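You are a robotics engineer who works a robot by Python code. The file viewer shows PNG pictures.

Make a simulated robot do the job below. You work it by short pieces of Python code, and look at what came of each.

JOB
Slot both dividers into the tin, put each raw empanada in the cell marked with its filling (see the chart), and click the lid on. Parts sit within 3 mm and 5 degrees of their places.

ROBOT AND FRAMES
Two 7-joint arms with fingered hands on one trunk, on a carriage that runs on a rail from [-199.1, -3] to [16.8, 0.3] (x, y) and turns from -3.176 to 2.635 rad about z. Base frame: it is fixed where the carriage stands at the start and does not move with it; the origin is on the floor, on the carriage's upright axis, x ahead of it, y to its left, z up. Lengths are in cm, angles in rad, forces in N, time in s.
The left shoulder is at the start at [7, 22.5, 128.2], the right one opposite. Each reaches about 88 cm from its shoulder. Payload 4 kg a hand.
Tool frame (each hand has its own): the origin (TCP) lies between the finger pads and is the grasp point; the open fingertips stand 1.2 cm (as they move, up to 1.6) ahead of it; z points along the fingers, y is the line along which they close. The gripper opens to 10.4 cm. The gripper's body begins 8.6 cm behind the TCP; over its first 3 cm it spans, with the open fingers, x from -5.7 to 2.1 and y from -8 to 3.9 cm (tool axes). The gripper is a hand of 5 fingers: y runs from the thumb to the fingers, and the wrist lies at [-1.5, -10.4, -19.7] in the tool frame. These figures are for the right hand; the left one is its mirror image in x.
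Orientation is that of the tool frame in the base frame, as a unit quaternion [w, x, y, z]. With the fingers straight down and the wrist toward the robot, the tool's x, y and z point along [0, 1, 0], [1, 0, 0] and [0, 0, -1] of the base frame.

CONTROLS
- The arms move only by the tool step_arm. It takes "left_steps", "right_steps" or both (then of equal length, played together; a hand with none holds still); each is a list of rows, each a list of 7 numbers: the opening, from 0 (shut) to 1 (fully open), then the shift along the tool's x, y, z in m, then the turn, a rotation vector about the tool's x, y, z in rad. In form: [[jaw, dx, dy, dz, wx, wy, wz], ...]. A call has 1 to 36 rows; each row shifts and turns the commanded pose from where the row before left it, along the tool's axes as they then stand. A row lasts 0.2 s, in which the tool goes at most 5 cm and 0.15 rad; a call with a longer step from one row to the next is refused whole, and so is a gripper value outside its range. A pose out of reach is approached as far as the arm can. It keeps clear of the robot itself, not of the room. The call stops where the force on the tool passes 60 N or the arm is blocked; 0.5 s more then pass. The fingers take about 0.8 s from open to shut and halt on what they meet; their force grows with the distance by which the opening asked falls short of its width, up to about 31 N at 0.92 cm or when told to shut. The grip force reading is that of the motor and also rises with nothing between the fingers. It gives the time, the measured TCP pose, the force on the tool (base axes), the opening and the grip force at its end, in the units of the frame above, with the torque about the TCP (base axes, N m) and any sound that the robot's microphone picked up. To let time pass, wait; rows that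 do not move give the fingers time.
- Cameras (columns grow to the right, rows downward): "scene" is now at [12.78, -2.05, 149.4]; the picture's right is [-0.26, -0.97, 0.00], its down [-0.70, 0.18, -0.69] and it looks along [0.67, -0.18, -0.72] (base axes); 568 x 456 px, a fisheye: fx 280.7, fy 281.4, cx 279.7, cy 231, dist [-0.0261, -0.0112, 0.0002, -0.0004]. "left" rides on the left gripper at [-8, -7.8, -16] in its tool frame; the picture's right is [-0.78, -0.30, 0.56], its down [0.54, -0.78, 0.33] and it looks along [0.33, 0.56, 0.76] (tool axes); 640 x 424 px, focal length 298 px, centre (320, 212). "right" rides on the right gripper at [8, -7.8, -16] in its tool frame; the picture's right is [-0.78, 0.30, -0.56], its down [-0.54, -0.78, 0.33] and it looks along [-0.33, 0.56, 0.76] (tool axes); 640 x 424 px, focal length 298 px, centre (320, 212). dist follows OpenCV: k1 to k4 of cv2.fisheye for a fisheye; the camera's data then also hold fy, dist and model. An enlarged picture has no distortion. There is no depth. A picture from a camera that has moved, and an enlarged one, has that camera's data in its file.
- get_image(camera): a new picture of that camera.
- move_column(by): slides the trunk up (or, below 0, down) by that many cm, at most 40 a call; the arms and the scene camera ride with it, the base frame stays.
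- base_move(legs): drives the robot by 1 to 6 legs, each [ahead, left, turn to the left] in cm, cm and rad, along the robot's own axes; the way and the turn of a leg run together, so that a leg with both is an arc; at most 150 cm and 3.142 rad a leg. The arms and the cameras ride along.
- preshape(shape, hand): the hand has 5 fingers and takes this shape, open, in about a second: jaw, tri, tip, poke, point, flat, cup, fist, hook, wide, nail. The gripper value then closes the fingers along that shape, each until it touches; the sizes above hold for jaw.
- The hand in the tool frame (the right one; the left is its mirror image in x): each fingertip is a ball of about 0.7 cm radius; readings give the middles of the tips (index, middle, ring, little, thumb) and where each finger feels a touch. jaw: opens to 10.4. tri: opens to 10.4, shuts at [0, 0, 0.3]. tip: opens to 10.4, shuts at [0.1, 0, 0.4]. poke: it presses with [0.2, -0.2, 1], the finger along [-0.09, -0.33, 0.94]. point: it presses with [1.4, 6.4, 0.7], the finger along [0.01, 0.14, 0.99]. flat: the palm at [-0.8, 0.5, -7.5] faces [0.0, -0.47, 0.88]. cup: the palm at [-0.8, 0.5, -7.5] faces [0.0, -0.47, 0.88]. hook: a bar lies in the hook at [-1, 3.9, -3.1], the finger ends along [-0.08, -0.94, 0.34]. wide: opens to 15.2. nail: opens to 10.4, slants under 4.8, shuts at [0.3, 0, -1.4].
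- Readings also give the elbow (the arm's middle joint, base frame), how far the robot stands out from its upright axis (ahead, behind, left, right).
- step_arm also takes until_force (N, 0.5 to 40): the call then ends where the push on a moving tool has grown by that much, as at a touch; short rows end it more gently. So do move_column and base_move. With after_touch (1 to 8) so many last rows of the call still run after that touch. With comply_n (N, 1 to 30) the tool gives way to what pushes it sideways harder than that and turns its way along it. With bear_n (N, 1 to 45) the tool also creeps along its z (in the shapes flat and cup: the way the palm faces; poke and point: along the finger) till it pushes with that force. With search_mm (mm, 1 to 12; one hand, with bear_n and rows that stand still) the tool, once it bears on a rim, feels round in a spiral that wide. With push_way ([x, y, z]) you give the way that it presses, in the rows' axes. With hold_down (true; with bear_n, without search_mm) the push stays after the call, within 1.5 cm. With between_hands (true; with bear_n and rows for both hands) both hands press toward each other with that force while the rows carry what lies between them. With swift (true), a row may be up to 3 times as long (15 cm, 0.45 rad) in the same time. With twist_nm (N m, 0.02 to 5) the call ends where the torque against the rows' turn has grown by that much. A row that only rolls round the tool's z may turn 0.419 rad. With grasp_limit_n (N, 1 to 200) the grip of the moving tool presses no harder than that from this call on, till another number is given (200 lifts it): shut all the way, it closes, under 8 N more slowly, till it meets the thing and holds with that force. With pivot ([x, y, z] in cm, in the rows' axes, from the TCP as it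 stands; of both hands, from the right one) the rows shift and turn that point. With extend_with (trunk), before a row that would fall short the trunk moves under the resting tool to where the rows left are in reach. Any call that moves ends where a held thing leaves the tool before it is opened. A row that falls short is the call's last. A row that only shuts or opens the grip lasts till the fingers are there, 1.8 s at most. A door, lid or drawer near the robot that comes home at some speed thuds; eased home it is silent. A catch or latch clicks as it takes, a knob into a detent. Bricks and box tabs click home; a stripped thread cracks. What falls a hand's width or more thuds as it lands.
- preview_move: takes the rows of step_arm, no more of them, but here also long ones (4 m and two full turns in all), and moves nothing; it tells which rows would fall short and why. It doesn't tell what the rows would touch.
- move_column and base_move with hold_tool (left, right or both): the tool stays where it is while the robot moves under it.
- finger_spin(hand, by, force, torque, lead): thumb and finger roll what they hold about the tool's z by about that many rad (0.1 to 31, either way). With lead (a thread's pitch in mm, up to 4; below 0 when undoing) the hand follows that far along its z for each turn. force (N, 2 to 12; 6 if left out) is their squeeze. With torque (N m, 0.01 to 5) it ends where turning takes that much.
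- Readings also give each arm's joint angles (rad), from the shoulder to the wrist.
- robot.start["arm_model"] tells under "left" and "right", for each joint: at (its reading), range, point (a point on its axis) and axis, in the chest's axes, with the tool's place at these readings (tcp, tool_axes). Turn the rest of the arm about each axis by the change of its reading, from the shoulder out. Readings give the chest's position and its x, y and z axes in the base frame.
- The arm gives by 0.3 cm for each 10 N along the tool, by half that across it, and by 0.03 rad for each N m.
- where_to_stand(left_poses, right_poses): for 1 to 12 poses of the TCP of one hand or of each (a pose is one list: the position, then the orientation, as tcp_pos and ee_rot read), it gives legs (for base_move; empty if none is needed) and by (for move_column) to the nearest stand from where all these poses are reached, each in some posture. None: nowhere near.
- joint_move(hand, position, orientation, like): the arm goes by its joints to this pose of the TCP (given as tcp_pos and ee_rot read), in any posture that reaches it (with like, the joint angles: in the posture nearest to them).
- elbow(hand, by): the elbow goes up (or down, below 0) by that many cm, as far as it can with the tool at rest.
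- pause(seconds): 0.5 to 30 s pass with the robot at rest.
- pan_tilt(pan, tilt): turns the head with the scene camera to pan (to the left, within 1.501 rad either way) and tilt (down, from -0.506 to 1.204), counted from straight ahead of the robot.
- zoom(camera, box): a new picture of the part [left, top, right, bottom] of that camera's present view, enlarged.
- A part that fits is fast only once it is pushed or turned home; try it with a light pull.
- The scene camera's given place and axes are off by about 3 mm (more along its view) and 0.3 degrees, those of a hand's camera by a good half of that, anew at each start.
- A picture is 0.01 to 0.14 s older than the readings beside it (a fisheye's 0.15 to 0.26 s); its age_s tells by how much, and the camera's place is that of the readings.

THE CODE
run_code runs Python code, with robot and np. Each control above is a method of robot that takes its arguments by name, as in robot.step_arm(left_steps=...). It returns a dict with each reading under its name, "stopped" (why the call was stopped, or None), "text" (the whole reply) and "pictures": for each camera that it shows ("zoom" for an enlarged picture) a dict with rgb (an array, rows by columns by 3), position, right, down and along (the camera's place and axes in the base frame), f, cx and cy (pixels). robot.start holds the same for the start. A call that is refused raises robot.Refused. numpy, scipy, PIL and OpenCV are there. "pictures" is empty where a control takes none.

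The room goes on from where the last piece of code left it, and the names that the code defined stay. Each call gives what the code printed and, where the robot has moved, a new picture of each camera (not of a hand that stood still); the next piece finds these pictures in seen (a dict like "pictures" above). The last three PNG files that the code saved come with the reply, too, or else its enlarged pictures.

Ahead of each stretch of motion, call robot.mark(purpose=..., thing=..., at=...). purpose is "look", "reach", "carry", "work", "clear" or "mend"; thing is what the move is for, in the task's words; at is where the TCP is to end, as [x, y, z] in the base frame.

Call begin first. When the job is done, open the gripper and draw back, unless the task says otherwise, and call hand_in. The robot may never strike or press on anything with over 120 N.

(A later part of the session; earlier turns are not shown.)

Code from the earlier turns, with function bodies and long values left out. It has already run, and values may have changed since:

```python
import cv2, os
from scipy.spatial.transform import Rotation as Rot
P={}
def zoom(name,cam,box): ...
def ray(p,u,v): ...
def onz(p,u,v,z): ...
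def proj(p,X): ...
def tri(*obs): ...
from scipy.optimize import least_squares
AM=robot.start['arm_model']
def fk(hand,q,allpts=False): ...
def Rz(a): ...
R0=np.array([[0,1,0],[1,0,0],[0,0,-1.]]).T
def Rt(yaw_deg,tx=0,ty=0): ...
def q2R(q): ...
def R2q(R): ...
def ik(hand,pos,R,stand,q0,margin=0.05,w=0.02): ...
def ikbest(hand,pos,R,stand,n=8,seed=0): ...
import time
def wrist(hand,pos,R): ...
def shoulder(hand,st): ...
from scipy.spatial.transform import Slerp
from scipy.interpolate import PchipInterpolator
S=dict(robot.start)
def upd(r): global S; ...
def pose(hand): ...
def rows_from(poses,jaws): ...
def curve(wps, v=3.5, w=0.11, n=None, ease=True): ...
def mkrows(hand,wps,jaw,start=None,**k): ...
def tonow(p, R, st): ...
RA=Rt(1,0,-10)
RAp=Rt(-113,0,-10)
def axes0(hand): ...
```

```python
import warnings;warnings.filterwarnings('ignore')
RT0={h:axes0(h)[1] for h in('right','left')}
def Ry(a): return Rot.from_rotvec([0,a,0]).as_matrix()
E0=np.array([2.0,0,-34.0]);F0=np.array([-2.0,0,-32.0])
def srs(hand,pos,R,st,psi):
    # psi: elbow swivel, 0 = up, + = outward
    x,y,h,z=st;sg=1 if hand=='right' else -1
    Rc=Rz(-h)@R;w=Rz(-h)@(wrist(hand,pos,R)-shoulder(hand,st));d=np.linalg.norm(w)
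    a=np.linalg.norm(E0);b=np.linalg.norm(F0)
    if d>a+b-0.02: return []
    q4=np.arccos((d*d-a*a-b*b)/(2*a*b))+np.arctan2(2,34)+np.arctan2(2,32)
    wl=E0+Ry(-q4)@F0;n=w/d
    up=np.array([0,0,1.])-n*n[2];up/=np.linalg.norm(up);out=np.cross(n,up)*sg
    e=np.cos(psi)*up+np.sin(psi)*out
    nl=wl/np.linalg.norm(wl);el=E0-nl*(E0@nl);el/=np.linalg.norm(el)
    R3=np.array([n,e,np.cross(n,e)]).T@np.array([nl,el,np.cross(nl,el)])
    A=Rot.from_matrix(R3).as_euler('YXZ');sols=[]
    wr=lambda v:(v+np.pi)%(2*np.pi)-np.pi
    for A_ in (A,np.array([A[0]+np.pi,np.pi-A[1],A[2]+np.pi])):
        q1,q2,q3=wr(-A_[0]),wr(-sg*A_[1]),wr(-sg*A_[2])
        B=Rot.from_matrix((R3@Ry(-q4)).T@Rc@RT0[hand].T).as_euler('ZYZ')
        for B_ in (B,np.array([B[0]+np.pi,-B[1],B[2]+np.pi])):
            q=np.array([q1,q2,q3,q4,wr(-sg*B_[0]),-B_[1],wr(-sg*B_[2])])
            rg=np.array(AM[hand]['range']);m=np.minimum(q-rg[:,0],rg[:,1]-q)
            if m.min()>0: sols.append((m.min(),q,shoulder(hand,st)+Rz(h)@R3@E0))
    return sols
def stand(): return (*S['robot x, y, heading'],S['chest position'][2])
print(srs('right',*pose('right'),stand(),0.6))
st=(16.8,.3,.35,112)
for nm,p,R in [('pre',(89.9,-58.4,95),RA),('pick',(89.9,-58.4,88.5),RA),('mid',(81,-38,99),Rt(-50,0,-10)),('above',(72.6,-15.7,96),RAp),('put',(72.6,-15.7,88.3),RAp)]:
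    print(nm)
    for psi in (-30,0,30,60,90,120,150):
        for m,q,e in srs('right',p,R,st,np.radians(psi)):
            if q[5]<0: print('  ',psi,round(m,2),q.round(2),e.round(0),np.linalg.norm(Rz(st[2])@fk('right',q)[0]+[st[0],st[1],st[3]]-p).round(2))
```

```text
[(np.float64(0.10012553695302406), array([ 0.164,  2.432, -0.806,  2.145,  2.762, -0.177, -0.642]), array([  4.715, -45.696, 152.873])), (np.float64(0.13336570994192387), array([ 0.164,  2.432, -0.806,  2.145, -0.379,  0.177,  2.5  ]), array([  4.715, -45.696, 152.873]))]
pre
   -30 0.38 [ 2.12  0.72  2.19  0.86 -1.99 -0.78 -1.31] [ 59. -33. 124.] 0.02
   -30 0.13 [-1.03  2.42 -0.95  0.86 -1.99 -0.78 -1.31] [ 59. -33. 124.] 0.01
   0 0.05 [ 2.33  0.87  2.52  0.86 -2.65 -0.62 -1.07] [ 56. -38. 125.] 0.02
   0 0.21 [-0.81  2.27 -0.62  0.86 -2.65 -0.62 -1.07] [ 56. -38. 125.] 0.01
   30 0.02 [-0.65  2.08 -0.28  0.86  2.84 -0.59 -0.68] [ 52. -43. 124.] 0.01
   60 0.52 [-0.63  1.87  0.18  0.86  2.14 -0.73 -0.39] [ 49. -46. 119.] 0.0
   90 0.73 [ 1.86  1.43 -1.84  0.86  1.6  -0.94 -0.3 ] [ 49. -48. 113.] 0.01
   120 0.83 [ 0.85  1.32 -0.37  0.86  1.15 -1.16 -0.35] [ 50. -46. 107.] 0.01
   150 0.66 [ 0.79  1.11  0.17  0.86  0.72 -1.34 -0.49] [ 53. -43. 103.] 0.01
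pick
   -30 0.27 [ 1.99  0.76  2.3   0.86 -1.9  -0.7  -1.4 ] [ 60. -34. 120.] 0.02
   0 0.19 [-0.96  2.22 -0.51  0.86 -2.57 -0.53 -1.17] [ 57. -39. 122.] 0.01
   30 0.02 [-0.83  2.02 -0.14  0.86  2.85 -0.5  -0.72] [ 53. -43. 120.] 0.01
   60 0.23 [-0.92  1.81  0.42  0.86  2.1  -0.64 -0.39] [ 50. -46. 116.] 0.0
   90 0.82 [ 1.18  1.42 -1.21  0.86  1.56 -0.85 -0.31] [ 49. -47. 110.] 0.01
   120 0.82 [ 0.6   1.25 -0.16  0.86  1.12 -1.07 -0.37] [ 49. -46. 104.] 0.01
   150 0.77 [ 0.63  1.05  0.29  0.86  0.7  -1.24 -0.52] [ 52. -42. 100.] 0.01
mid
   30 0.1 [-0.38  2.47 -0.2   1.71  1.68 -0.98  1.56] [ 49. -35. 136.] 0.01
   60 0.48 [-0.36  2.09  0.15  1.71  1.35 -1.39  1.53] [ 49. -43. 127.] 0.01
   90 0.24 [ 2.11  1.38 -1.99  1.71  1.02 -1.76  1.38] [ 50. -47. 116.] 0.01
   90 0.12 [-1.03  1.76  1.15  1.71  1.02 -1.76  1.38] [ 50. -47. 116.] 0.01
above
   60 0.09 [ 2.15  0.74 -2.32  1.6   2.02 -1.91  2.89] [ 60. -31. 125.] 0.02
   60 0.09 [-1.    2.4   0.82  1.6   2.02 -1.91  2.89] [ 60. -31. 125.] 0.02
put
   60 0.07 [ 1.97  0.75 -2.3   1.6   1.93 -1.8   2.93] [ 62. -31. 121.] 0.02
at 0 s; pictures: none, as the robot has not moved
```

```python
def best(hand,p,R,st,sign=None,psis=range(-60,181,10)):
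    o=[]
    for psi in psis:
        for m,q,e in srs(hand,p,R,st,np.radians(psi)):
            if sign is None or np.sign(q[5])==sign: o.append((m,psi,q,e))
    o.sort(key=lambda a:-a[0]);return o[0] if o else None
def show(b): return 'none' if b is None else f"m{b[0]:.2f} psi{b[1]} {b[2].round(2)} e{b[3].round(0)}"
for tilt in (-10,-20):
  for h in (-0.3,0,0.2,0.4):
    for z in (112,125):
        st=(16.8,.3,h,z)
        print(tilt,h,z,'| put-',show(best('right',(72.6,-15.7,88.5),Rt(-113,0,tilt),st,-1)),'| put+',show(best('right',(72.6,-15.7,88.5),Rt(-113,0,tilt),st,1)))
        print('      pick-',show(best('right',(89.9,-58.4,88.5),Rt(1,0,tilt),st,-1)))
```

```text
-10 -0.3 112 | put- m0.08 psi50 [ 1.72 -0.32 -2.21  0.64  1.95 -1.91  2.42] e[ 51. -21. 115.] | put+ m0.08 psi50 [ 1.72 -0.32 -2.21  0.64 -1.19  1.91 -0.72] e[ 51. -21. 115.]
      pick- none
-10 -0.3 125 | put- none | put+ none
      pick- none
-10 0 112 | put- m0.22 psi50 [ 1.87  0.17 -2.27  1.19  2.04 -1.79  2.71] e[ 56. -26. 121.] | put+ m0.22 psi50 [ 1.87  0.17 -2.27  1.19 -1.11  1.79 -0.43] e[ 56. -26. 121.]
      pick- m0.35 psi-60 [ 1.61  0.39  2.08  0.39 -1.66 -0.86 -0.99] e[ 55. -37. 112.]
-10 0 125 | put- m0.26 psi60 [ 1.55  0.16 -2.16  1.04  1.8  -1.72  2.74] e[ 58. -26. 123.] | put+ m0.29 psi60 [ 1.55  0.16 -2.16  1.04 -1.34  1.72 -0.4 ] e[ 58. -26. 123.]
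      pick- none
-10 0.2 112 | put- m0.18 psi50 [ 1.98  0.46 -2.37  1.44  2.05 -1.73  2.82] e[ 59. -28. 123.] | put+ m0.19 psi50 [ 1.98  0.46 -2.37  1.44 -1.09  1.73 -0.32] e[ 59. -28. 123.]
      pick- m0.71 psi80 [ 1.58  1.17 -1.77  0.74  1.73 -0.78 -0.32] e[ 49. -47. 112.]
-10 0.2 125 | put- m0.16 psi50 [ 1.7   0.41 -2.37  1.31  1.93 -1.56  2.84] e[ 62. -26. 128.] | put+ m0.34 psi60 [ 1.61  0.48 -2.19  1.31 -1.35  1.67 -0.27] e[ 61. -28. 125.]
      pick- m0.45 psi60 [ 1.31  1.   -1.91  0.49  2.23 -0.54 -0.6 ] e[ 52. -44. 119.]
-10 0.4 112 | put- m0.11 psi50 [-1.01  2.42  0.59  1.64  2.04 -1.67  2.89] e[ 62. -29. 125.] | put+ m0.21 psi60 [ 2.02  0.82 -2.35  1.64 -1.21  1.79 -0.2 ] e[ 62. -31. 121.]
      pick- m0.84 psi90 [ 0.8   1.49 -0.83  0.88  1.56 -0.85 -0.32] e[ 49. -47. 110.]
-10 0.4 125 | put- m0.07 psi50 [ 1.78  0.71 -2.46  1.52  1.89 -1.51  2.93] e[ 65. -27. 129.] | put+ m0.31 psi60 [ 1.67  0.79 -2.25  1.52 -1.37  1.63 -0.18] e[ 64. -29. 126.]
      pick- m0.64 psi60 [ 1.12  1.35 -1.71  0.67  2.18 -0.49 -0.57] e[ 52. -45. 121.]
-20 -0.3 112 | put- none | put+ none
      pick- none
-20 -0.3 125 | put- none | put+ none
      pick- none
-20 0 112 | put- m0.13 psi40 [ 1.87  0.08 -2.43  1.01  2.25 -1.82  2.47] e[ 57. -24. 121.] | put+ m0.13 psi40 [ 1.87  0.08 -2.43  1.01 -0.89  1.82 -0.67] e[ 57. -24. 121.]
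      pick- m0.62 psi80 [ 1.55  0.82 -1.74  0.65  1.49 -0.75 -0.2 ] e[ 48. -46. 111.]
-20 0 125 | put- m0.25 psi50 [ 1.55  0.07 -2.31  0.83  2.03 -1.75  2.49] e[ 58. -23. 123.] | put+ m0.25 psi50 [ 1.55  0.07 -2.31  0.83 -1.11  1.75 -0.65] e[ 58. -23. 123.]
      pick- m0.21 psi-60 [ 1.35  0.4   2.21  0.24 -1.79 -0.55 -0.94] e[ 54. -37. 117.]
-20 0.2 112 | put- m0.19 psi50 [ 1.92  0.44 -2.36  1.3   2.14 -1.81  2.64] e[ 60. -27. 121.] | put+ m0.19 psi50 [ 1.92  0.44 -2.36  1.3  -1.    1.81 -0.5 ] e[ 60. -27. 121.]
      pick- m0.88 psi90 [ 1.38  1.21 -1.43  0.91  1.26 -0.83 -0.12] e[ 48. -48. 110.]
-20 0.2 125 | put- m0.26 psi60 [ 1.56  0.45 -2.17  1.15  1.89 -1.75  2.67] e[ 61. -27. 124.] | put+ m0.26 psi60 [ 1.56  0.45 -2.17  1.15 -1.25  1.75 -0.47] e[ 61. -27. 124.]
      pick- m0.67 psi70 [ 1.25  1.07 -1.71  0.7   1.51 -0.49 -0.13] e[ 51. -45. 119.]
-20 0.4 112 | put- m0.15 psi60 [ 1.97  0.81 -2.33  1.52  2.02 -1.85  2.77] e[ 62. -31. 120.] | put+ m0.15 psi60 [ 1.97  0.81 -2.33  1.52 -1.12  1.85 -0.37] e[ 62. -31. 120.]
      pick- m1.00 psi90 [ 0.38  1.5  -0.41  1.03  1.26 -0.82 -0.13] e[ 48. -48. 110.]
-20 0.4 125 | put- m0.24 psi60 [ 1.62  0.78 -2.22  1.38  1.88 -1.69  2.76] e[ 64. -29. 125.] | put+ m0.32 psi60 [ 1.62  0.78 -2.22  1.38 -1.27  1.69 -0.38] e[ 64. -29. 125.]
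      pick- m0.82 psi70 [ 0.82  1.38 -1.25  0.85  1.45 -0.47 -0.1 ] e[ 51. -46. 120.]
at 0 s; pictures: none, as the robot has not moved
```

```python
st=(16.8,.3,.26,120);tl=-17
for nm,p,R in [('pre',(89.9,-58.7,98),Rt(1,0,tl)),('pick',(89.9,-58.7,88.3),Rt(1,0,tl)),('mid',(81,-38,98),Rt(-50,0,tl)),('mid2',(76,-24,97),Rt(-90,0,tl)),('above',(72.6,-15.7,95),Rt(-113,0,tl)),('put',(72.6,-15.7,88.3),Rt(-113,0,tl)),('B',(83.8,-58.5,88.3),Rt(1,0,-10)),('Bput',(73.8,-16.2,88.3),Rt(-23,0,-10))]:
    print(nm,show(best('right',p,R,st,-1)))
qs=np.array(S['right_joint angles'])
for psi in (40,55,70):
  for m,q,e in srs('right',(89.9,-58.7,98),Rt(1,0,tl),st,np.radians(psi)):
    if q[5]<0 and q[0]>0:
        print(psi,q.round(2))
        for s in np.linspace(0,1,8):
            p,R=fk('right',qs+s*(q-qs));print('   ',(Rz(.26)@p+[16.8,.3,128.1]).round(0),(Rz(.26)@R)[:,2].round(2))
```

```text
pre m0.87 psi90 [ 1.42  1.31 -1.44  0.91  1.37 -0.85 -0.19] e[ 48. -48. 119.]
pick m0.77 psi80 [ 1.2   1.24 -1.46  0.81  1.46 -0.63 -0.19] e[ 49. -47. 115.]
mid m0.35 psi80 [ 1.78  1.17 -1.93  1.6   0.99 -1.66  1.47] e[ 52. -45. 122.]
mid2 m0.18 psi60 [ 1.95  0.73 -2.29  1.48  1.67 -1.82  2.32] e[ 59. -34. 128.]
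above m0.16 psi60 [ 1.85  0.61 -2.22  1.4   1.98 -1.85  2.78] e[ 61. -30. 127.]
put m0.23 psi60 [ 1.71  0.58 -2.2   1.35  1.91 -1.76  2.78] e[ 62. -29. 123.]
B m1.04 psi80 [ 0.8   1.44 -1.06  1.07  1.53 -0.64 -0.16] e[ 43. -51. 116.]
Bput m0.43 psi80 [ 1.5   0.95 -1.87  2.01  0.78 -1.58  1.8 ] e[ 57. -40. 118.]
70 [ 1.93  1.26 -2.25  0.91  1.67 -0.69 -0.17]
    [ 67. -37. 112.] [-0. -0. -1.]
    [ 70. -50. 113.] [ 0.21 -0.06 -0.97]
    [ 70. -59. 111.] [ 0.27 -0.12 -0.96]
    [ 70. -64. 104.] [ 0.23 -0.13 -0.97]
    [ 73. -64.  98.] [ 0.14 -0.12 -0.98]
    [ 78. -62.  96.] [ 0.05 -0.12 -0.99]
    [ 84. -60.  98.] [ 0.   -0.18 -0.98]
    [ 90. -59. 106.] [ 0.   -0.29 -0.96]
at 0 s; pictures: none, as the robot has not moved
```

```python
def brief(r,hands=('right',)):
    upd(r)
    print('t',r.get('time_s'),'stopped:',r.get('stopped'),'| base',S['robot x, y, heading'],'chest z',S['chest position'][2])
    for h in hands:
        p,R=pose(h);e=Rot.from_matrix(R@R0.T).as_euler('ZYX',degrees=True)
        print(' ',h,p,'ypr',e.round(2),'F',S[h+'_force'],'T',S[h+'_ft_torque'],'w',S[h+'_gripper_width'],'grip',S[h+'_finger_force'],'q',S[h+'_joint angles'])
    ex=[l for l in r['text'].split('\n') if not any(l.startswith(k) for k in ('left_','right_','time_s','trunk travel','robot x','stands out','chest ','head pan','at '))]
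    ex+=[l for l in r['text'].split('\n') if 'touch' in l or 'mean' in l]
    if ex: print('  ',list(dict.fromkeys(ex)))
    return r
robot.mark(purpose='reach',thing='long divider',at=[89.9,-58.7,88.3])
r=brief(robot.base_move(legs=[[16.4,0.22,0],[0,0,0.26]]),('right','left'))
print(r['text'])
```

```text
t 3.0 stopped: None | base [16.2, 0.04, 0.258] chest z 128.26
  right [ 66.12 -37.6  111.55] ypr [14.79 -0.09  0.07] F [0.3, -0.1, -0.2] T [0.0, 0.02, -0.02] w 10.37 grip 0.1 q [-0.019, 2.56, -0.805, 2.136, 0.735, 0.216, 1.471]
  left [ 68.2    4.26 126.67] ypr [14.86 -0.07 -0.09] F [0.2, -1.1, -0.5] T [-0.01, -0.02, -0.01] w 10.36 grip 0.2 q [1.906, 0.08, -1.388, 1.592, 1.26, -1.728, 1.459]
time_s: 3.0
left_tcp_pos: [68.2, 4.26, 126.67]
left_ee_rot: [0.001, 0.61, 0.793, 0.0]
left_force: [0.2, -1.1, -0.5]
left_ft_torque: [-0.01, -0.02, -0.01]
left_gripper_width: 10.36
left_finger_force: 0.2
left_shape: jaw
left_fingertips: [[-0.57, 5.8, 0.29], [1.12, 5.91, 0.41], [2.88, 5.99, -0.02], [4.26, 5.77, -1.87], [0.01, -5.91, 0.22]]
left_joint angles: [1.906, 0.08, -1.388, 1.592, 1.26, -1.728, 1.459]
left_elbow: [47.73, 32.73, 139.86]
right_tcp_pos: [66.12, -37.6, 111.55]
right_ee_rot: [0.0, 0.61, 0.792, 0.001]
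right_force: [0.3, -0.1, -0.2]
right_ft_torque: [0.0, 0.02, -0.02]
right_gripper_width: 10.37
right_finger_force: 0.1
right_shape: jaw
right_fingertips: [[0.66, 5.86, 0.28], [-1.06, 5.88, 0.46], [-2.85, 5.86, 0.02], [-4.36, 5.67, -1.91], [0.03, -6.01, 0.2]]
right_joint angles: [-0.019, 2.56, -0.805, 2.136, 0.735, 0.216, 1.471]
right_elbow: [36.11, -38.16, 155.85]
trunk travel left (down, up): [-77.7, 16.3]
robot x, y, heading: [16.2, 0.04, 0.258]
stands out: [58.8, 233.5, 69.8, 55.6]
chest position: [16.27, 0.25, 128.26]
chest axes: [[0.9664, 0.2572, 0.0], [-0.2572, 0.9664, 0.0004], [0.0001, -0.0004, 1.0]]
head pan, tilt: [-0.258, 0.806]
at 3 s; pictures: scene, right, left
```

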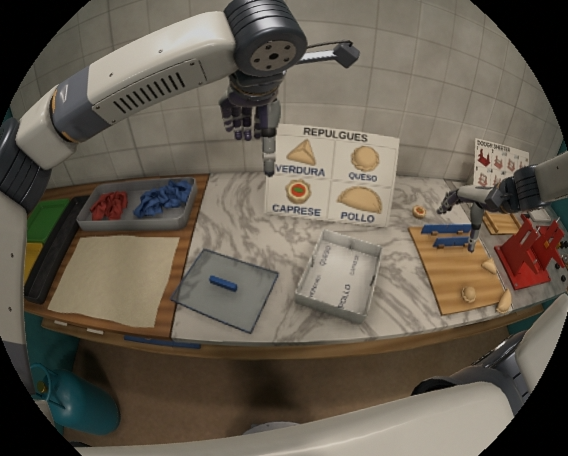

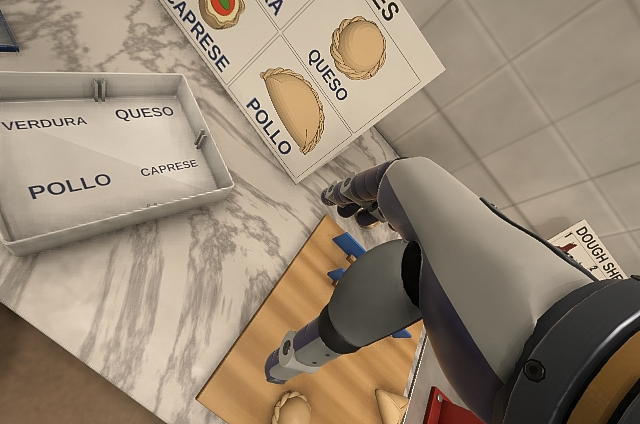

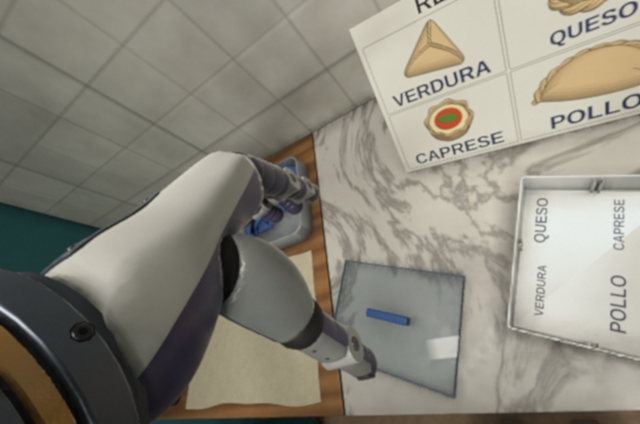

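```python
for k in ['scene','left','right']: P[k+'1']=seen[k]
zoom('s_tin1','scene',[288,226,388,326])
zoom('r_tin1','right',[0,60,250,260])
zoom('l_lid1','left',[320,250,480,405])
```

```text
s_tin1 (568, 568, 3) 1427.2 -42.2 30.5
r_tin1 (424, 640, 3) 631.0 678.4 322.2
l_lid1 (424, 640, 3) 814.2 101.2 -103.9
at 3 s; pictures: 051_zoom.png, 052_zoom.png, 053_zoom.png
```

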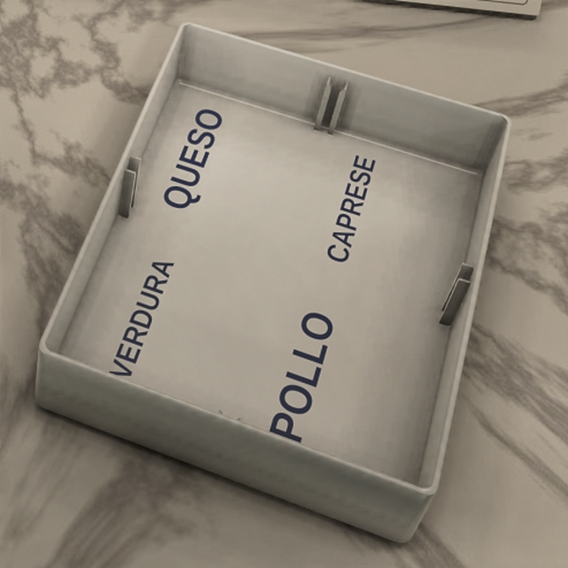

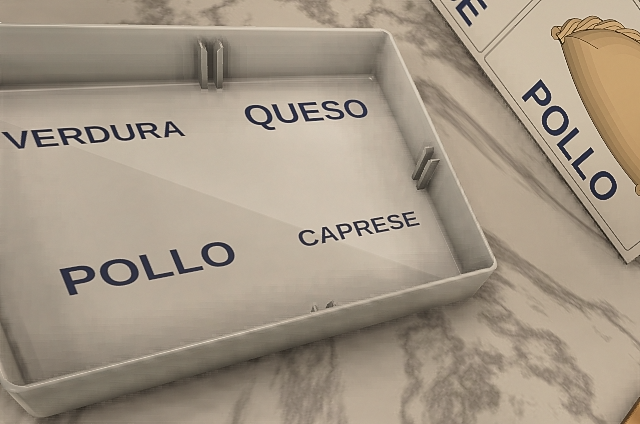

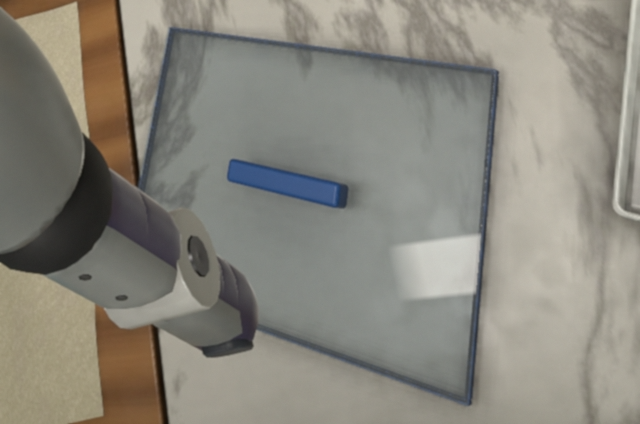

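```python
zoom('s_board1','scene',[402,195,522,320])
zoom('s_lid1','scene',[166,235,286,345])
zoom('l_tin1','left',[490,160,640,370])
```

```text
s_board1 (568, 568, 3) 672.8 -316.4 183.7
s_lid1 (568, 568, 3) 1170.2 540.1 5.4
l_tin1 (424, 640, 3) 600.9 -6.1 105.0
at 3 s; pictures: 054_zoom.png, 055_zoom.png, 056_zoom.png
```

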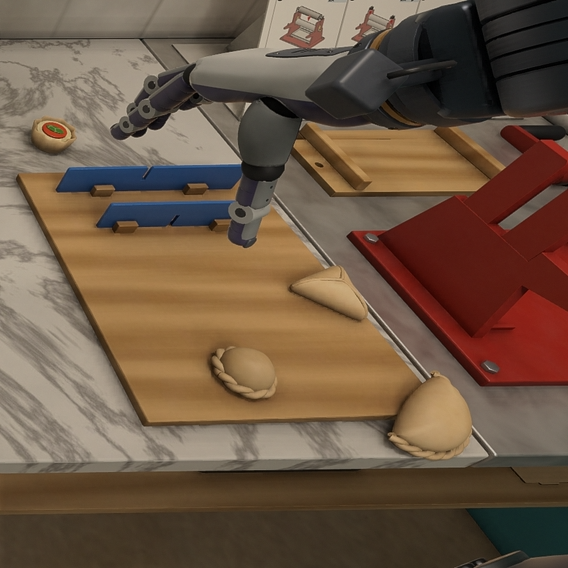

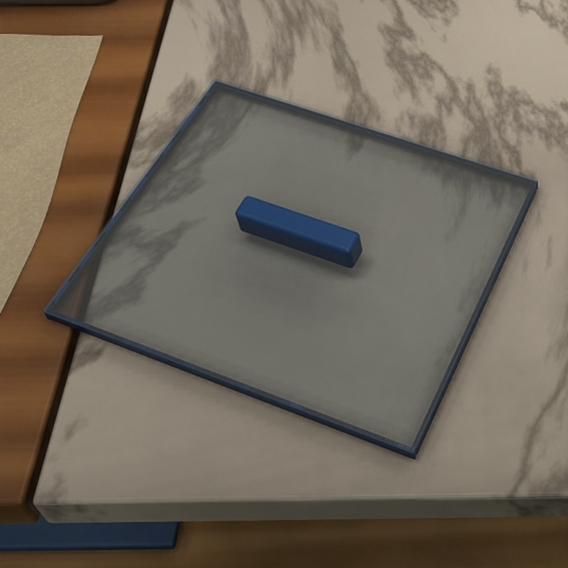

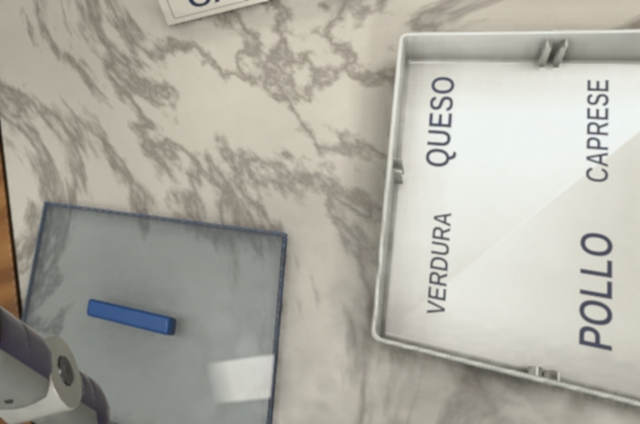

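```python
def stand(): return (S['chest position'][0],S['chest position'][1],S['robot x, y, heading'][2],S['chest position'][2])
rl=mkrows('left',[((69,21,114),Rt(-40))],1.0,v=4,w=0.13)
print(len(rl),robot.preview_move(left_steps=rl)['text'])
for p,y in [((69.5,16.7,87),-20),((72.6,-15.7,92),-113)]:
    for z in (128,120,112): print(p,z,show(best('left',p,Rt(y),(16.27,.25,.258,z))))
for p,y in [((69.5,16.7,87),-20),((72.6,-15.7,92),67)]:
    for z in (128,120,112): print('R',p,z,show(best('right',p,Rt(y),(16.27,.25,.258,z),-1)))
for h in (0,-0.3):
  for p,y in [((69.5,16.7,87),-20),((72.6,-15.7,92),-113)]:
    for z in (128,120,112): print(h,p,z,show(best('left',p,Rt(y),(16.27,.25,h,z),-1)))
```

```text
10 every row is in reach
left fingertips at the last pose, as now bent (base frame): [[73.1, 16.8, 113.8], [74.3, 18.1, 113.7], [75.4, 19.3, 114.1], [76.2, 20.7, 116.0], [64.5, 24.8, 113.9]]
(69.5, 16.7, 87) 128 m0.87 psi100 [ 1.06  0.52 -1.53  1.64  0.69 -0.87  0.74] e[ 39.  45. 113.]
(69.5, 16.7, 87) 120 m0.74 psi90 [ 1.34  0.55 -1.68  1.77  0.85 -0.9   0.84] e[ 41.  47. 113.]
(69.5, 16.7, 87) 112 m0.68 psi80 [ 1.64  0.56 -1.81  1.84  1.07 -0.89  0.89] e[ 42.  47. 113.]
(72.6, -15.7, 92) 128 none
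(72.6, -15.7, 92) 120 none
(72.6, -15.7, 92) 112 none
R (69.5, 16.7, 87) 128 m0.43 psi90 [ 1.25  0.06 -1.81  1.38  0.72 -1.57  2.1 ] e[ 60. -12. 117.]
R (69.5, 16.7, 87) 120 m0.43 psi70 [ 1.6   0.03 -2.01  1.51  1.07 -1.5   2.21] e[ 61. -10. 120.]
R (69.5, 16.7, 87) 112 m0.42 psi70 [ 1.73  0.07 -1.91  1.58  1.18 -1.58  2.15] e[ 62. -12. 117.]
R (72.6, -15.7, 92) 128 m0.73 psi80 [ 1.21  1.23 -1.62  1.78  1.7  -0.62 -0.54] e[ 49. -47. 123.]
R (72.6, -15.7, 92) 120 m0.64 psi80 [ 1.61  1.29 -1.87  1.87  1.79 -0.72 -0.48] e[ 48. -48. 120.]
R (72.6, -15.7, 92) 112 m0.61 psi90 [ 1.55  1.32 -1.56  1.9   1.8  -0.96 -0.4 ] e[ 47. -48. 112.]
0 (69.5, 16.7, 87) 128 m0.65 psi80 [ 1.27  0.85 -1.86  1.86  0.56 -0.77  1.16] e[ 46.  47. 120.]
0 (69.5, 16.7, 87) 120 m0.52 psi80 [ 1.47  0.9  -1.87  1.99  0.75 -0.86  1.09] e[ 46.  48. 117.]
0 (69.5, 16.7, 87) 112 m0.45 psi80 [ 1.68  0.93 -1.87  2.06  0.98 -0.94  1.01] e[ 45.  49. 114.]
0 (72.6, -15.7, 92) 128 m0.21 psi100 [ 1.27 -0.19 -1.54  0.6   1.97 -1.18 -1.36] e[ 55.  14. 118.]
0 (72.6, -15.7, 92) 120 m0.28 psi90 [ 1.45 -0.12 -1.63  0.76  2.13 -1.18 -1.24] e[ 57.  17. 116.]
0 (72.6, -15.7, 92) 112 m0.30 psi90 [ 1.57 -0.1  -1.57  0.82  2.15 -1.27 -1.15] e[ 57.  17. 112.]
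-0.3 (69.5, 16.7, 87) 128 m0.45 psi70 [ 1.31  1.26 -2.    2.06  0.36 -0.75  1.4 ] e[ 50.  47. 124.]
-0.3 (69.5, 16.7, 87) 120 m0.31 psi80 [ 1.25  1.38 -1.69  2.21  0.64 -0.89  1.13] e[ 47.  49. 117.]
-0.3 (69.5, 16.7, 87) 112 m0.23 psi40 [-0.52  2.31 -0.01  2.28  0.6  -0.48  1.78] e[ 50.  40. 131.]
-0.3 (72.6, -15.7, 92) 128 m0.77 psi90 [ 1.31  0.37 -1.63  1.15  1.99 -0.96 -1.11] e[ 63.  20. 120.]
-0.3 (72.6, -15.7, 92) 120 m0.81 psi90 [ 1.44  0.41 -1.6   1.26  2.01 -1.04 -1.  ] e[ 63.  22. 116.]
-0.3 (72.6, -15.7, 92) 112 m0.80 psi90 [ 1.57  0.43 -1.57  1.29  2.07 -1.14 -0.92] e[ 64.  22. 112.]
at 3 s; pictures: scene
```

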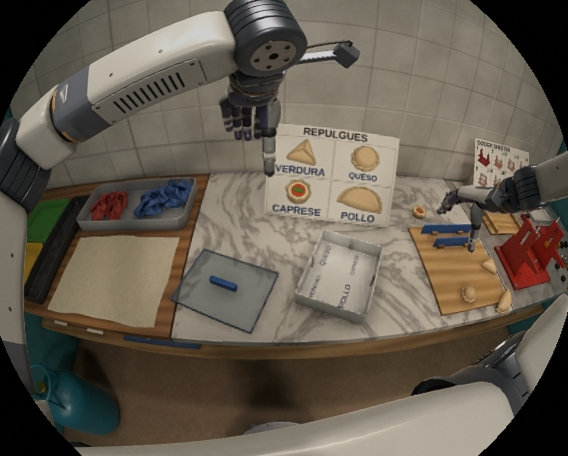

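```python
RA=Rt(1,0,-17)
st=(16.27,.25,.258,120.2)
qq=[q for m,q,e in srs('right',(89.8,-58.7,97),RA,st,np.radians(72)) if q[5]<0 and q[0]>0][0];print(qq)
robot.mark(purpose='reach',thing='long divider',at=[89.8,-58.7,88.3])
r=brief(robot.preshape(shape='tri',hand='right'));print(r['right_fingertips'])
r=brief(robot.joint_move(hand='right',position=[89.8,-58.7,105.0],orientation=R2q(RA),like=list(map(float,qq))))
print(r['right_elbow'])
```

```text
[ 1.797  1.257 -2.099  0.876  1.64  -0.694 -0.182]
t 3.9 stopped: None | base [16.2, 0.04, 0.258] chest z 128.19
  right [ 66.13 -37.52 111.62] ypr [14.79 -0.09  0.07] F [-0.7, -0.2, 1.0] T [0.01, 0.0, 0.01] w 10.2 grip 0.1 q [-0.019, 2.56, -0.805, 2.136, 0.737, 0.216, 1.471]
[[0.93, 5.78, 0.37], [-0.89, 5.87, 0.45], [-2.6, -0.67, -5.32], [-3.64, -0.95, -5.74], [0.03, -6.01, 0.2]]
t 8.0 stopped: None | base [16.2, 0.04, 0.258] chest z 128.32
  right [ 89.76 -58.66 104.83] ypr [  1.08  -0.09 -16.83] F [1.2, -0.5, 0.4] T [-0.03, 0.01, -0.01] w 10.2 grip 0.0 q [1.791, 1.265, -2.093, 0.88, 1.641, -0.689, -0.183]
[48.68, -47.46, 130.18]
at 8 s; pictures: scene, right
```

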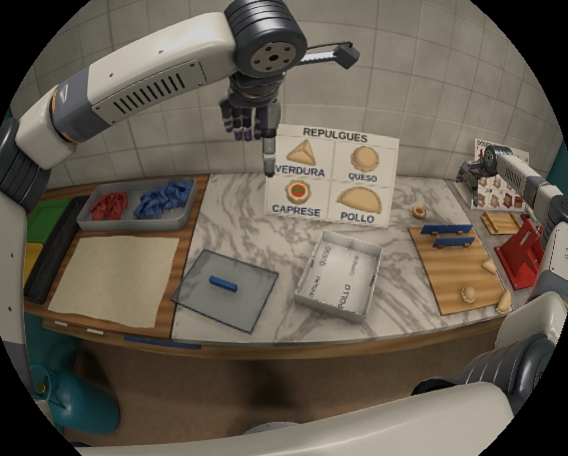

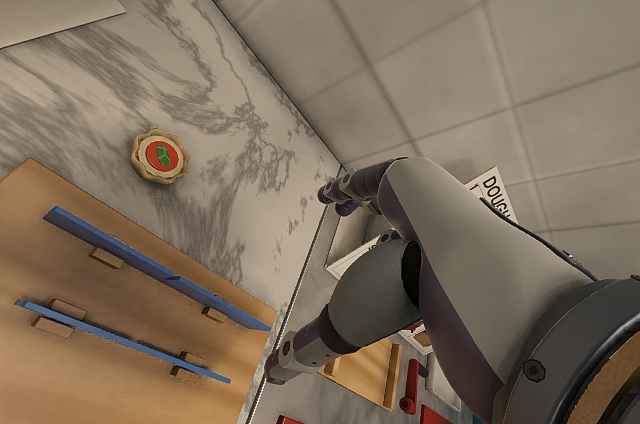

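```python
for k in ['scene','right']: P[k+'2']=seen[k]
S2=dict(S)
zoom('r_div2','right',[0,195,290,395])
zoom('r_cap2','right',[110,115,210,195])
zoom('s_div2','scene',[405,198,485,258])
```

```text
r_div2 (424, 640, 3) 631.0 678.4 36.0
r_cap2 (424, 640, 3) 1577.5 1168.0 514.1
s_div2 (568, 568, 3) 1271.3 -612.4 301.0
at 8 s; pictures: 062_zoom.png, 063_zoom.png, 064_zoom.png
```

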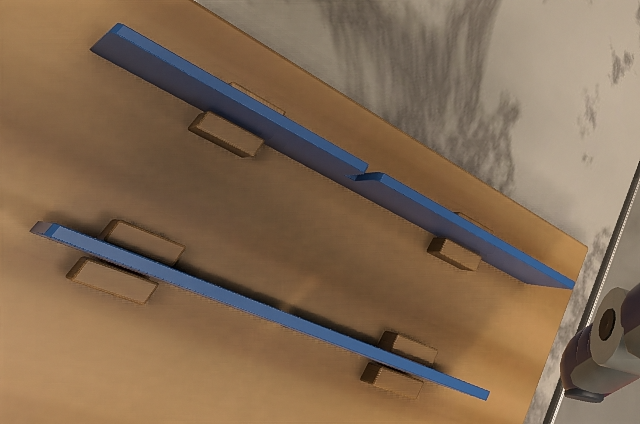

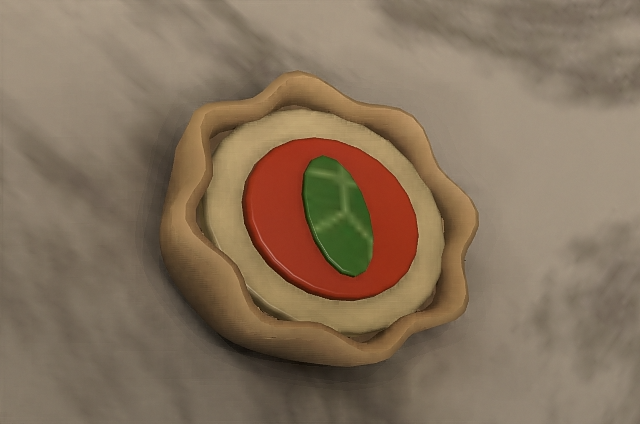

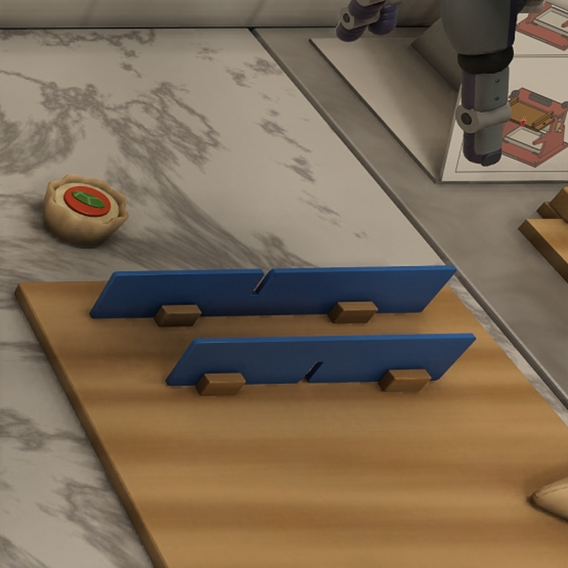

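```python
from matplotlib.path import Path as MP
```

```text
Traceback (most recent call last):
  File "code20", line 2, in <module>
    from matplotlib.path import Path as MP
ModuleNotFoundError: No module named 'matplotlib'
at 8 s; pictures: none, as the robot has not moved
```

```python
CAM={}
def camof(name):
    return {'s':'scene','l':'left','r':'right'}[name[0]]
CAL={c:np.zeros(6) for c in('scene','left','right')}   # shift (cam axes, cm), rotvec (cam axes)
VIEW={}
def vkey(p): return tuple(np.round(np.r_[p['position'],p['along']],4))
def frame(name,cal=None,view=None):
    p=P[name];cal=CAL[camof(name)] if cal is None else cal
    if view is None: view=VIEW.get(vkey(p),np.zeros(6))
    c=cal+view
    M=np.array([p['right'],p['down'],p['along']]).T;U,_,V=np.linalg.svd(M);M=U@V
    return np.array(p['position'])+M@c[:3],M@Rot.from_rotvec(c[3:]).as_matrix()
def norm_xy(name,uv):
    p=P[name];uv=np.atleast_2d(np.array(uv,float))
    if p.get('model')=='fisheye':
        K=np.array([[p['f'],0,p['cx']],[0,p['fy'],p['cy']],[0,0,1]])
        xy=cv2.fisheye.undistortPoints(uv[None].copy(),K,np.array(p['dist']))[0]
    else: xy=(uv-[p['cx'],p['cy']])/[p['f'],p.get('fy',p['f'])]
    return np.c_[xy,np.ones(len(xy))]
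def ray(name,u,v):
    o,M=frame(name);d=M@norm_xy(name,[u,v])[0];return o,d/np.linalg.norm(d)
def proj(name,X,fr=None):
    p=P[name];o,M=fr or frame(name);c=(np.atleast_2d(X)-o)@M
    c[:,2]=np.maximum(c[:,2],1e-3)
    if p.get('model')=='fisheye':
        K=np.array([[p['f'],0,p['cx']],[0,p['fy'],p['cy']],[0,0,1]])
        return cv2.fisheye.distortPoints((c[:,:2]/c[:,2:])[None].copy(),K,np.array(p['dist']))[0]
    return c[:,:2]/c[:,2:]*[p['f'],p.get('fy',p['f'])]+[p['cx'],p['cy']]
def ortho(name,z,x0,x1,y0,y1,res):
    xs=np.arange(x1,x0,-res);ys=np.arange(y1,y0,-res)
    X=np.stack(np.broadcast_arrays(xs[:,None],ys[None,:],z),-1).reshape(-1,3)
    uv=proj(name,X).reshape(len(xs),len(ys),2).astype(np.float32)
    im=P[name]['rgb'];h,w=im.shape[:2]
    ok=(uv[...,0]>1)&(uv[...,0]<w-2)&(uv[...,1]>1)&(uv[...,1]<h-2)
    return cv2.remap(im,uv[...,0],uv[...,1],cv2.INTER_CUBIC),ok,xs,ys
ZT=84.9
def occluded(name,X,boxes):
    o,_=frame(name);bad=np.zeros(len(X),bool)
    for poly,zt in boxes:
        poly=np.array(poly,np.float32)
        for z in np.linspace(ZT,zt,4):
            Q=X+(o-X)*((z-ZT)/(o[2]-ZT))
            bad|=np.array([cv2.pointPolygonTest(poly,(float(a),float(b)),True)>-2.6 for a,b in Q[:,:2]])
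    return bad
BOX=[([(87.3,-11.6),(80,-28.8),(58,-19.7),(65.4,-2.3)],90),([(83.3,25),(74.5,1.6),(55.7,8.4),(64.5,31.7)],86),([(93,-42.5),(58,-43.5),(59,-70),(93.5,-69)],86),([(92,-35),(101,8),(125,5),(118,-38)],85),([(97,-47),(103,-47),(103,-53),(97,-53)],88.5)]
def prep(name):
    im,ok,xs,ys=ortho(name,ZT,54,122,-74,27,0.08)
    g=cv2.cvtColor(im,cv2.COLOR_RGB2GRAY).astype(np.float32);g=np.log(g+10)
    g=cv2.GaussianBlur(g,(0,0),1.2)-cv2.GaussianBlur(g,(0,0),10)
    G=np.array([(i,j) for i in range(45,len(xs)-45,28) for j in range(45,len(ys)-45,28)])
    X=np.c_[xs[G[:,0]],ys[G[:,1]],np.full(len(G),ZT)]
    good=np.array([ok[i-30:i+31,j-30:j+31].all() for i,j in G]);good[good]=~occluded(name,X[good],BOX)
    return g,G,good,xs,ys
OR={};MATCH={}
def match(a,b):
    for n in(a,b):
        if n not in OR: OR[n]=prep(n)+(frame(n),)
    ga,G,ka,xs,ys,fa=OR[a];gb,_,kb,_,_,fb=OR[b];A=[];B=[]
    for i,j in G[ka&kb]:
        t=ga[i-24:i+25,j-24:j+25]
        if t.std()<0.02: continue
        r=cv2.matchTemplate(gb[i-42:i+43,j-42:j+43],t,cv2.TM_CCOEFF_NORMED)
        k=np.unravel_index(r.argmax(),r.shape)
        if r[k]<0.78 or min(k)<1 or max(k)>35: continue
        H=np.array([[r[k[0]+1,k[1]]+r[k[0]-1,k[1]]-2*r[k],0],[0,r[k[0],k[1]+1]+r[k[0],k[1]-1]-2*r[k]]])
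        H[0,1]=H[1,0]=(r[k[0]+1,k[1]+1]+r[k[0]-1,k[1]-1]-r[k[0]+1,k[1]-1]-r[k[0]-1,k[1]+1])/4
        if np.linalg.eigvalsh(H).max()>-0.008: continue
        d=-np.linalg.solve(H,[(r[k[0]+1,k[1]]-r[k[0]-1,k[1]])/2,(r[k[0],k[1]+1]-r[k[0],k[1]-1])/2])+k-18
        A.append([xs[i],ys[j],ZT]);B.append([xs[i]-d[0]*.08,ys[j]-d[1]*.08,ZT])
    if len(A)>=4: MATCH[a,b]=(norm_xy(a,proj(a,np.array(A),fa)),norm_xy(b,proj(b,np.array(B),fb)))
    return len(A)
names=['right0','left0','right1','left1','right2','s_tin','s_board','s_lid','l_tin','l_chart','r_tin','r_div','s_tin1','r_tin1','l_tin1','s_board1','s_lid1','s_div2','s_div','scene0','scene1']
t=time.time()
for i,a in enumerate(names):
    for b in names[i+1:]:
        if vkey(P[a])!=vkey(P[b]): match(a,b)
print(time.time()-t,{k:len(v[0]) for k,v in MATCH.items()})
```

```text
12.004118919372559 {('right0', 'left0'): 55, ('right0', 'right1'): 64, ('right0', 'right2'): 67, ('right0', 's_board'): 39, ('right0', 'l_tin'): 16, ('right0', 'l_chart'): 5, ('right0', 'r_tin1'): 14, ('right0', 's_board1'): 38, ('right0', 's_div2'): 38, ('right0', 's_div'): 19, ('right0', 'scene0'): 29, ('right0', 'scene1'): 35, ('left0', 'right1'): 66, ('left0', 'left1'): 47, ('left0', 'right2'): 6, ('left0', 's_tin'): 6, ('left0', 's_board'): 14, ('left0', 's_lid'): 19, ('left0', 'r_tin'): 14, ('left0', 'r_tin1'): 12, ('left0', 'l_tin1'): 38, ('left0', 's_board1'): 6, ('left0', 's_lid1'): 13, ('left0', 'scene0'): 70, ('left0', 'scene1'): 78, ('right1', 'left1'): 24, ('right1', 'right2'): 6, ('right1', 's_board'): 23, ('right1', 's_lid'): 9, ('right1', 'l_tin'): 41, ('right1', 'r_tin'): 22, ('right1', 'l_tin1'): 18, ('right1', 's_board1'): 15, ('right1', 'scene0'): 18, ('right1', 'scene1'): 49, ('left1', 's_tin'): 9, ('left1', 's_lid'): 38, ('left1', 'l_tin'):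 38, ('left1', 'l_chart'): 8, ('left1', 's_tin1'): 4, ('left1', 's_lid1'): 15, ('left1', 'scene0'): 51, ('left1', 'scene1'): 63, ('right2', 's_board'): 50, ('right2', 'l_chart'): 8, ('right2', 'r_div'): 42, ('right2', 's_board1'): 31, ('right2', 's_div2'): 47, ('right2', 's_div'): 30, ('s_tin', 'l_tin'): 10, ('s_tin', 'l_chart'): 4, ('s_tin', 'l_tin1'): 10, ('s_tin', 'scene1'): 11, ('s_board', 'r_tin'): 7, ('s_board', 'r_div'): 17, ('s_board', 's_board1'): 44, ('s_board', 's_div2'): 43, ('s_board', 'scene1'): 16, ('s_lid', 'l_tin'): 14, ('s_lid', 'l_tin1'): 51, ('s_lid', 's_lid1'): 22, ('s_lid', 'scene1'): 28, ('l_tin', 'r_tin'): 11, ('l_tin', 'r_tin1'): 5, ('l_tin', 'l_tin1'): 34, ('l_tin', 's_lid1'): 7, ('l_tin', 'scene0'): 41, ('l_tin', 'scene1'): 46, ('l_chart', 'scene1'): 4, ('r_tin', 'scene0'): 9, ('r_tin', 'scene1'): 9, ('r_div', 's_board1'): 23, ('r_div', 's_div2'): 35, ('r_div', 's_div'): 18, ('s_tin1', 'l_tin1'): 4, ('r_tin1', 'scene0'): 8, ('r_tin1', 'scene1'): 6, ('l_tin1', 's_lid1'): 17, ('l_tin1', 'scene0'): 42, ('l_tin1', 'scene1'): 53, ('s_board1', 's_div2'): 29, ('s_board1', 's_div'): 14, ('s_lid1', 'scene0'): 11, ('s_div2', 's_div'): 28, ('s_div2', 'scene1'): 4, ('scene0', 'scene1'): 81}
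at 8 s; pictures: none, as the robot has not moved
```

```python
PTS={}   # name: list of (picture,u,v)
EXTRA=[] # functions(frames)->residuals
def solve(verbose=True):
    global ZT
    used=sorted({n for k in MATCH for n in k}|{o[0] for v in PTS.values() for o in v})
    vks=list({vkey(P[n]) for n in used});cams=['scene','left','right']
    base={}
    for n in used:
        p=P[n];M=np.array([p['right'],p['down'],p['along']]).T;U,_,V=np.linalg.svd(M);base[n]=(np.array(p['position']),U@V,cams.index(camof(n)),vks.index(vkey(p)))
    sc=np.array([[.3,.3,.4,.005,.005,.005],[.17,.17,.2,.003,.003,.003],[.17,.17,.2,.003,.003,.003]]);sv=np.array([.06,.06,.06,.001,.001,.001])
    PN={k:[(o[0],norm_xy(o[0],o[1:3])[0]) for o in v] for k,v in PTS.items()}
    def un(x): return x[0]+85,x[1:19].reshape(3,6)*sc,x[19:].reshape(-1,6)*sv
    def f(x,parts=False):
        z,C,V=un(x);F={}
        for n,(o,M,ci,vi) in base.items():
            c=C[ci]+V[vi];F[n]=(o+M@c[:3],M@Rot.from_rotvec(c[3:]).as_matrix())
        res=[]
        for (a,b),(A,B) in MATCH.items():
            da=A@F[a][1].T;db=B@F[b][1].T
            d=(F[a][0]+da*((z-F[a][0][2])/da[:,2:]))-(F[b][0]+db*((z-F[b][0][2])/db[:,2:]))
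            s=0.16 if ('scene' in a or 'scene' in b) else 0.07
            r=d[:,:2].ravel()/s;res.append(np.sign(r)*np.sqrt(np.log1p(r*r)))
        for k,obs in PN.items():
            Ms=[];
            for n,xy in obs:
                d=F[n][1]@xy;d/=np.linalg.norm(d);Ms.append((F[n][0],np.eye(3)-np.outer(d,d)))
            X=np.linalg.solve(sum(M for o,M in Ms),sum(M@o for o,M in Ms))
            res+= [M@(X-o)/0.05 for o,M in Ms]
        for e in EXTRA: res.append(e(F))
        return np.r_[np.concatenate(res),x[1:]]
    x0=np.r_[ZT-85,(np.array([CAL[c] for c in cams])/sc).ravel(),np.concatenate([VIEW.get(k,np.zeros(6))/sv for k in vks])]
    s=least_squares(f,x0,max_nfev=40)
    z,C,V=un(s.x);ZT=z
    for c,v in zip(cams,C): CAL[c]=v
    for k,v in zip(vks,V): VIEW[k]=v
    sd=np.sqrt(np.diag(np.linalg.inv(s.jac.T@s.jac)))
    if verbose:
        print('ZT',z,'+-',sd[0],'rms',np.sqrt(np.mean(s.fun**2)),'view rms',np.sqrt(np.mean(s.x[19:]**2)))
        for i,c in enumerate(cams): print(c,C[i][:3],np.degrees(C[i][3:]),'+-',(sd[1+6*i:7+6*i]*sc[i]*[1,1,1,57,57,57]).round(2))
t=time.time();solve();print(time.time()-t)
for n,obs in [('A TL',[('r_div2',118,25),('s_div2',114,272),('r_div',220,74),('s_div',63,249)]),('A TR',[('r_div2',574,286),('s_div2',456,267),('r_div',484,304),('s_div',475,178)]),('A BL',[('r_div2',90,50),('s_div2',91,317),('r_div',181,122),('s_div',48,321)]),
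 ('A n1',[('r_div2',366,168),('s_div2',263,269),('r_div',341,181),('s_div',245,218)]),('A n2',[('r_div2',382,177),('s_div2',274,269),('r_div',348,188),('s_div',257,215)]),
 ('B TL',[('r_div2',53,230),('s_div2',195,339),('r_div',226,160),('s_div',167,313)]),('B TR',[('r_div2',488,396),('s_div2',476,335),('r_div',444,342),('s_div',501,252)]),
 ('cap',[('r_cap2',335,218),('s_div2',88,200),('r_div',275,58),('s_div',30,175)]),
 ('FL',[('s_tin',175,112),('l_tin',162,101),('s_tin1',185,24),('r_tin1',386,32),('l_tin1',402,35)]),('FR',[('s_tin',478,139),('l_tin',398,28),('s_tin1',508,118),('r_tin1',495,265),('r_tin',595,69)]),
 ('NR',[('s_tin',443,440),('l_tin',460,340),('s_tin1',432,492),('r_tin1',16,386),('r_tin',204,121)]),('NL',[('s_tin',76,401),('l_tin',173,374),('s_tin1',42,349),('l_tin1',375,336)])]:
    print(n,*tri(*obs))
```

```text
ZT 85.26566555329899 +- 0.14193080289798346 rms 0.655476505749855 view rms 0.7223856243707916
scene [0.281 0.079 0.473] [-0.062  0.255 -0.138] +- [0.11 0.12 0.13 0.05 0.06 0.06]
left [-0.077  0.154  0.032] [-0.051  0.09  -0.057] +- [0.11 0.11 0.12 0.07 0.07 0.07]
right [ 0.114 -0.073 -0.233] [-0.015  0.165  0.129] +- [0.11 0.11 0.12 0.06 0.06 0.06]
11.65917158126831
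A TL [ 88.386 -46.647  90.631] [0.068 0.109 0.139 0.052]
A TR [ 88.897 -69.309  90.649] [0.053 0.033 0.058 0.078]
A BL [ 88.129 -46.612  86.549] [0.059 0.036 0.121 0.064]
A n1 [ 88.592 -56.437  90.624] [0.053 0.073 0.075 0.044]
A n2 [ 88.613 -57.141  90.627] [0.068 0.053 0.031 0.055]
B TL [ 82.411 -49.301  90.665] [0.074 0.095 0.137 0.055]
B TR [ 82.823 -66.966  90.694] [0.022 0.011 0.04  0.047]
cap [ 98.508 -49.815  87.876] [0.032 0.018 0.033 0.017]
FL [ 86.087 -11.931  90.451] [0.018 0.088 0.08  0.057 0.096]
FR [ 78.943 -28.512  90.652] [0.026 0.143 0.002 0.143 0.016]
NR [ 57.835 -19.632  90.674] [0.102 0.164 0.117 0.235 0.062]
NL [64.88  -2.942 90.51 ] [0.033 0.059 0.068 0.052]
at 8 s; pictures: none, as the robot has not moved
```

```python
RA=Rt(1.3,0,-17);RAp=Rt(-113,0,-17)
W=[((88.65,-58.38,95),RA),((88.65,-58.38,89.35),RA),((88.65,-58.38,95),RA),((81,-40,97),Rt(-45,0,-17)),((75,-23,97),Rt(-95,0,-17)),((71.6,-15.6,95),RAp),((71.6,-15.6,88.3),RAp)]
ps=[pose('right')]+[(np.array(a,float),b) for a,b in W]
print(robot.preview_move(right_steps=rows_from(ps,[.3]*len(W)))['text'])
for z in (128.3,124,120):
    print(z,[None if (b:=best('right',p,R,(16.27,.25,.258,z),-1)) is None else (round(b[0],2),b[1]) for p,R in W])
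```

```text
every row is in reach
right fingertips at the last pose, as now bent (base frame): [[70.1, -21.3, 87.8], [68.5, -20.7, 88.3], [71.2, -14.7, 94.4], [70.4, -14.2, 95.3], [74.0, -10.1, 88.2]]
128.3 [(np.float64(0.81), 70), (np.float64(0.67), 60), (np.float64(0.81), 70), (np.float64(0.53), 80), (np.float64(0.27), 60), (np.float64(0.21), 60), (np.float64(0.24), 60)]
124 [(np.float64(0.88), 80), (np.float64(0.78), 70), (np.float64(0.88), 80), (np.float64(0.48), 80), (np.float64(0.21), 60), (np.float64(0.21), 60), (np.float64(0.22), 60)]
120 [(np.float64(0.92), 90), (np.float64(0.86), 80), (np.float64(0.92), 90), (np.float64(0.44), 80), (np.float64(0.16), 60), (np.float64(0.17), 60), (np.float64(0.21), 60)]
at 8 s; pictures: scene
```

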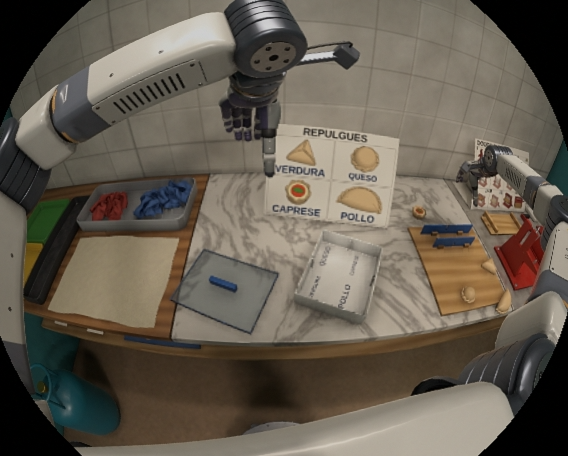

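```python
def go(hand,wps,jaw,v=3.5,w=0.11,n=None,hold=0,ease=True,start=None,**kw):
    rows=mkrows(hand,wps,jaw,v=v,w=w,n=n,ease=ease,start=start)
    rows+=[[rows[-1][0],0,0,0,0,0,0]]*hold
    r=robot.step_arm(**{hand+'_steps':rows},**kw);brief(r,(hand,));return r
def keep(tag,cams=('scene','right','left')):
    for k in cams:
        if k in seen: P[k+tag]=seen[k]
    ST[tag]=dict(S)
ST={'2':S2}
r=go('right',[((88.65,-58.38,93.5),RA)],(1.0,0.3),v=2.5)
print(r['right_fingertips'])
zoom('r_div3','right',[20,120,420,420])
```

```text
t 9.8 stopped: None | base [16.2, 0.04, 0.258] chest z 128.21
  right [ 88.66 -58.34  93.61] ypr [  1.39   0.05 -17.23] F [-0.3, -0.1, 0.4] T [0.01, -0.04, -0.02] w 2.95 grip 0.1 q [1.499, 1.203, -2.124, 0.82, 1.792, -0.422, -0.182]
   ["right joints allow a turn about the tool's z of: [0.0, 0.0]"]
[[0.8, 1.91, 0.31], [-0.89, 1.75, 0.22], [-2.49, -0.68, -5.76], [-3.62, -0.77, -6.36], [0.13, -1.28, -0.03]]
r_div3 (424, 640, 3) 420.7 452.3 130.0
at 10 s; pictures: scene, right, 068_zoom.png
```

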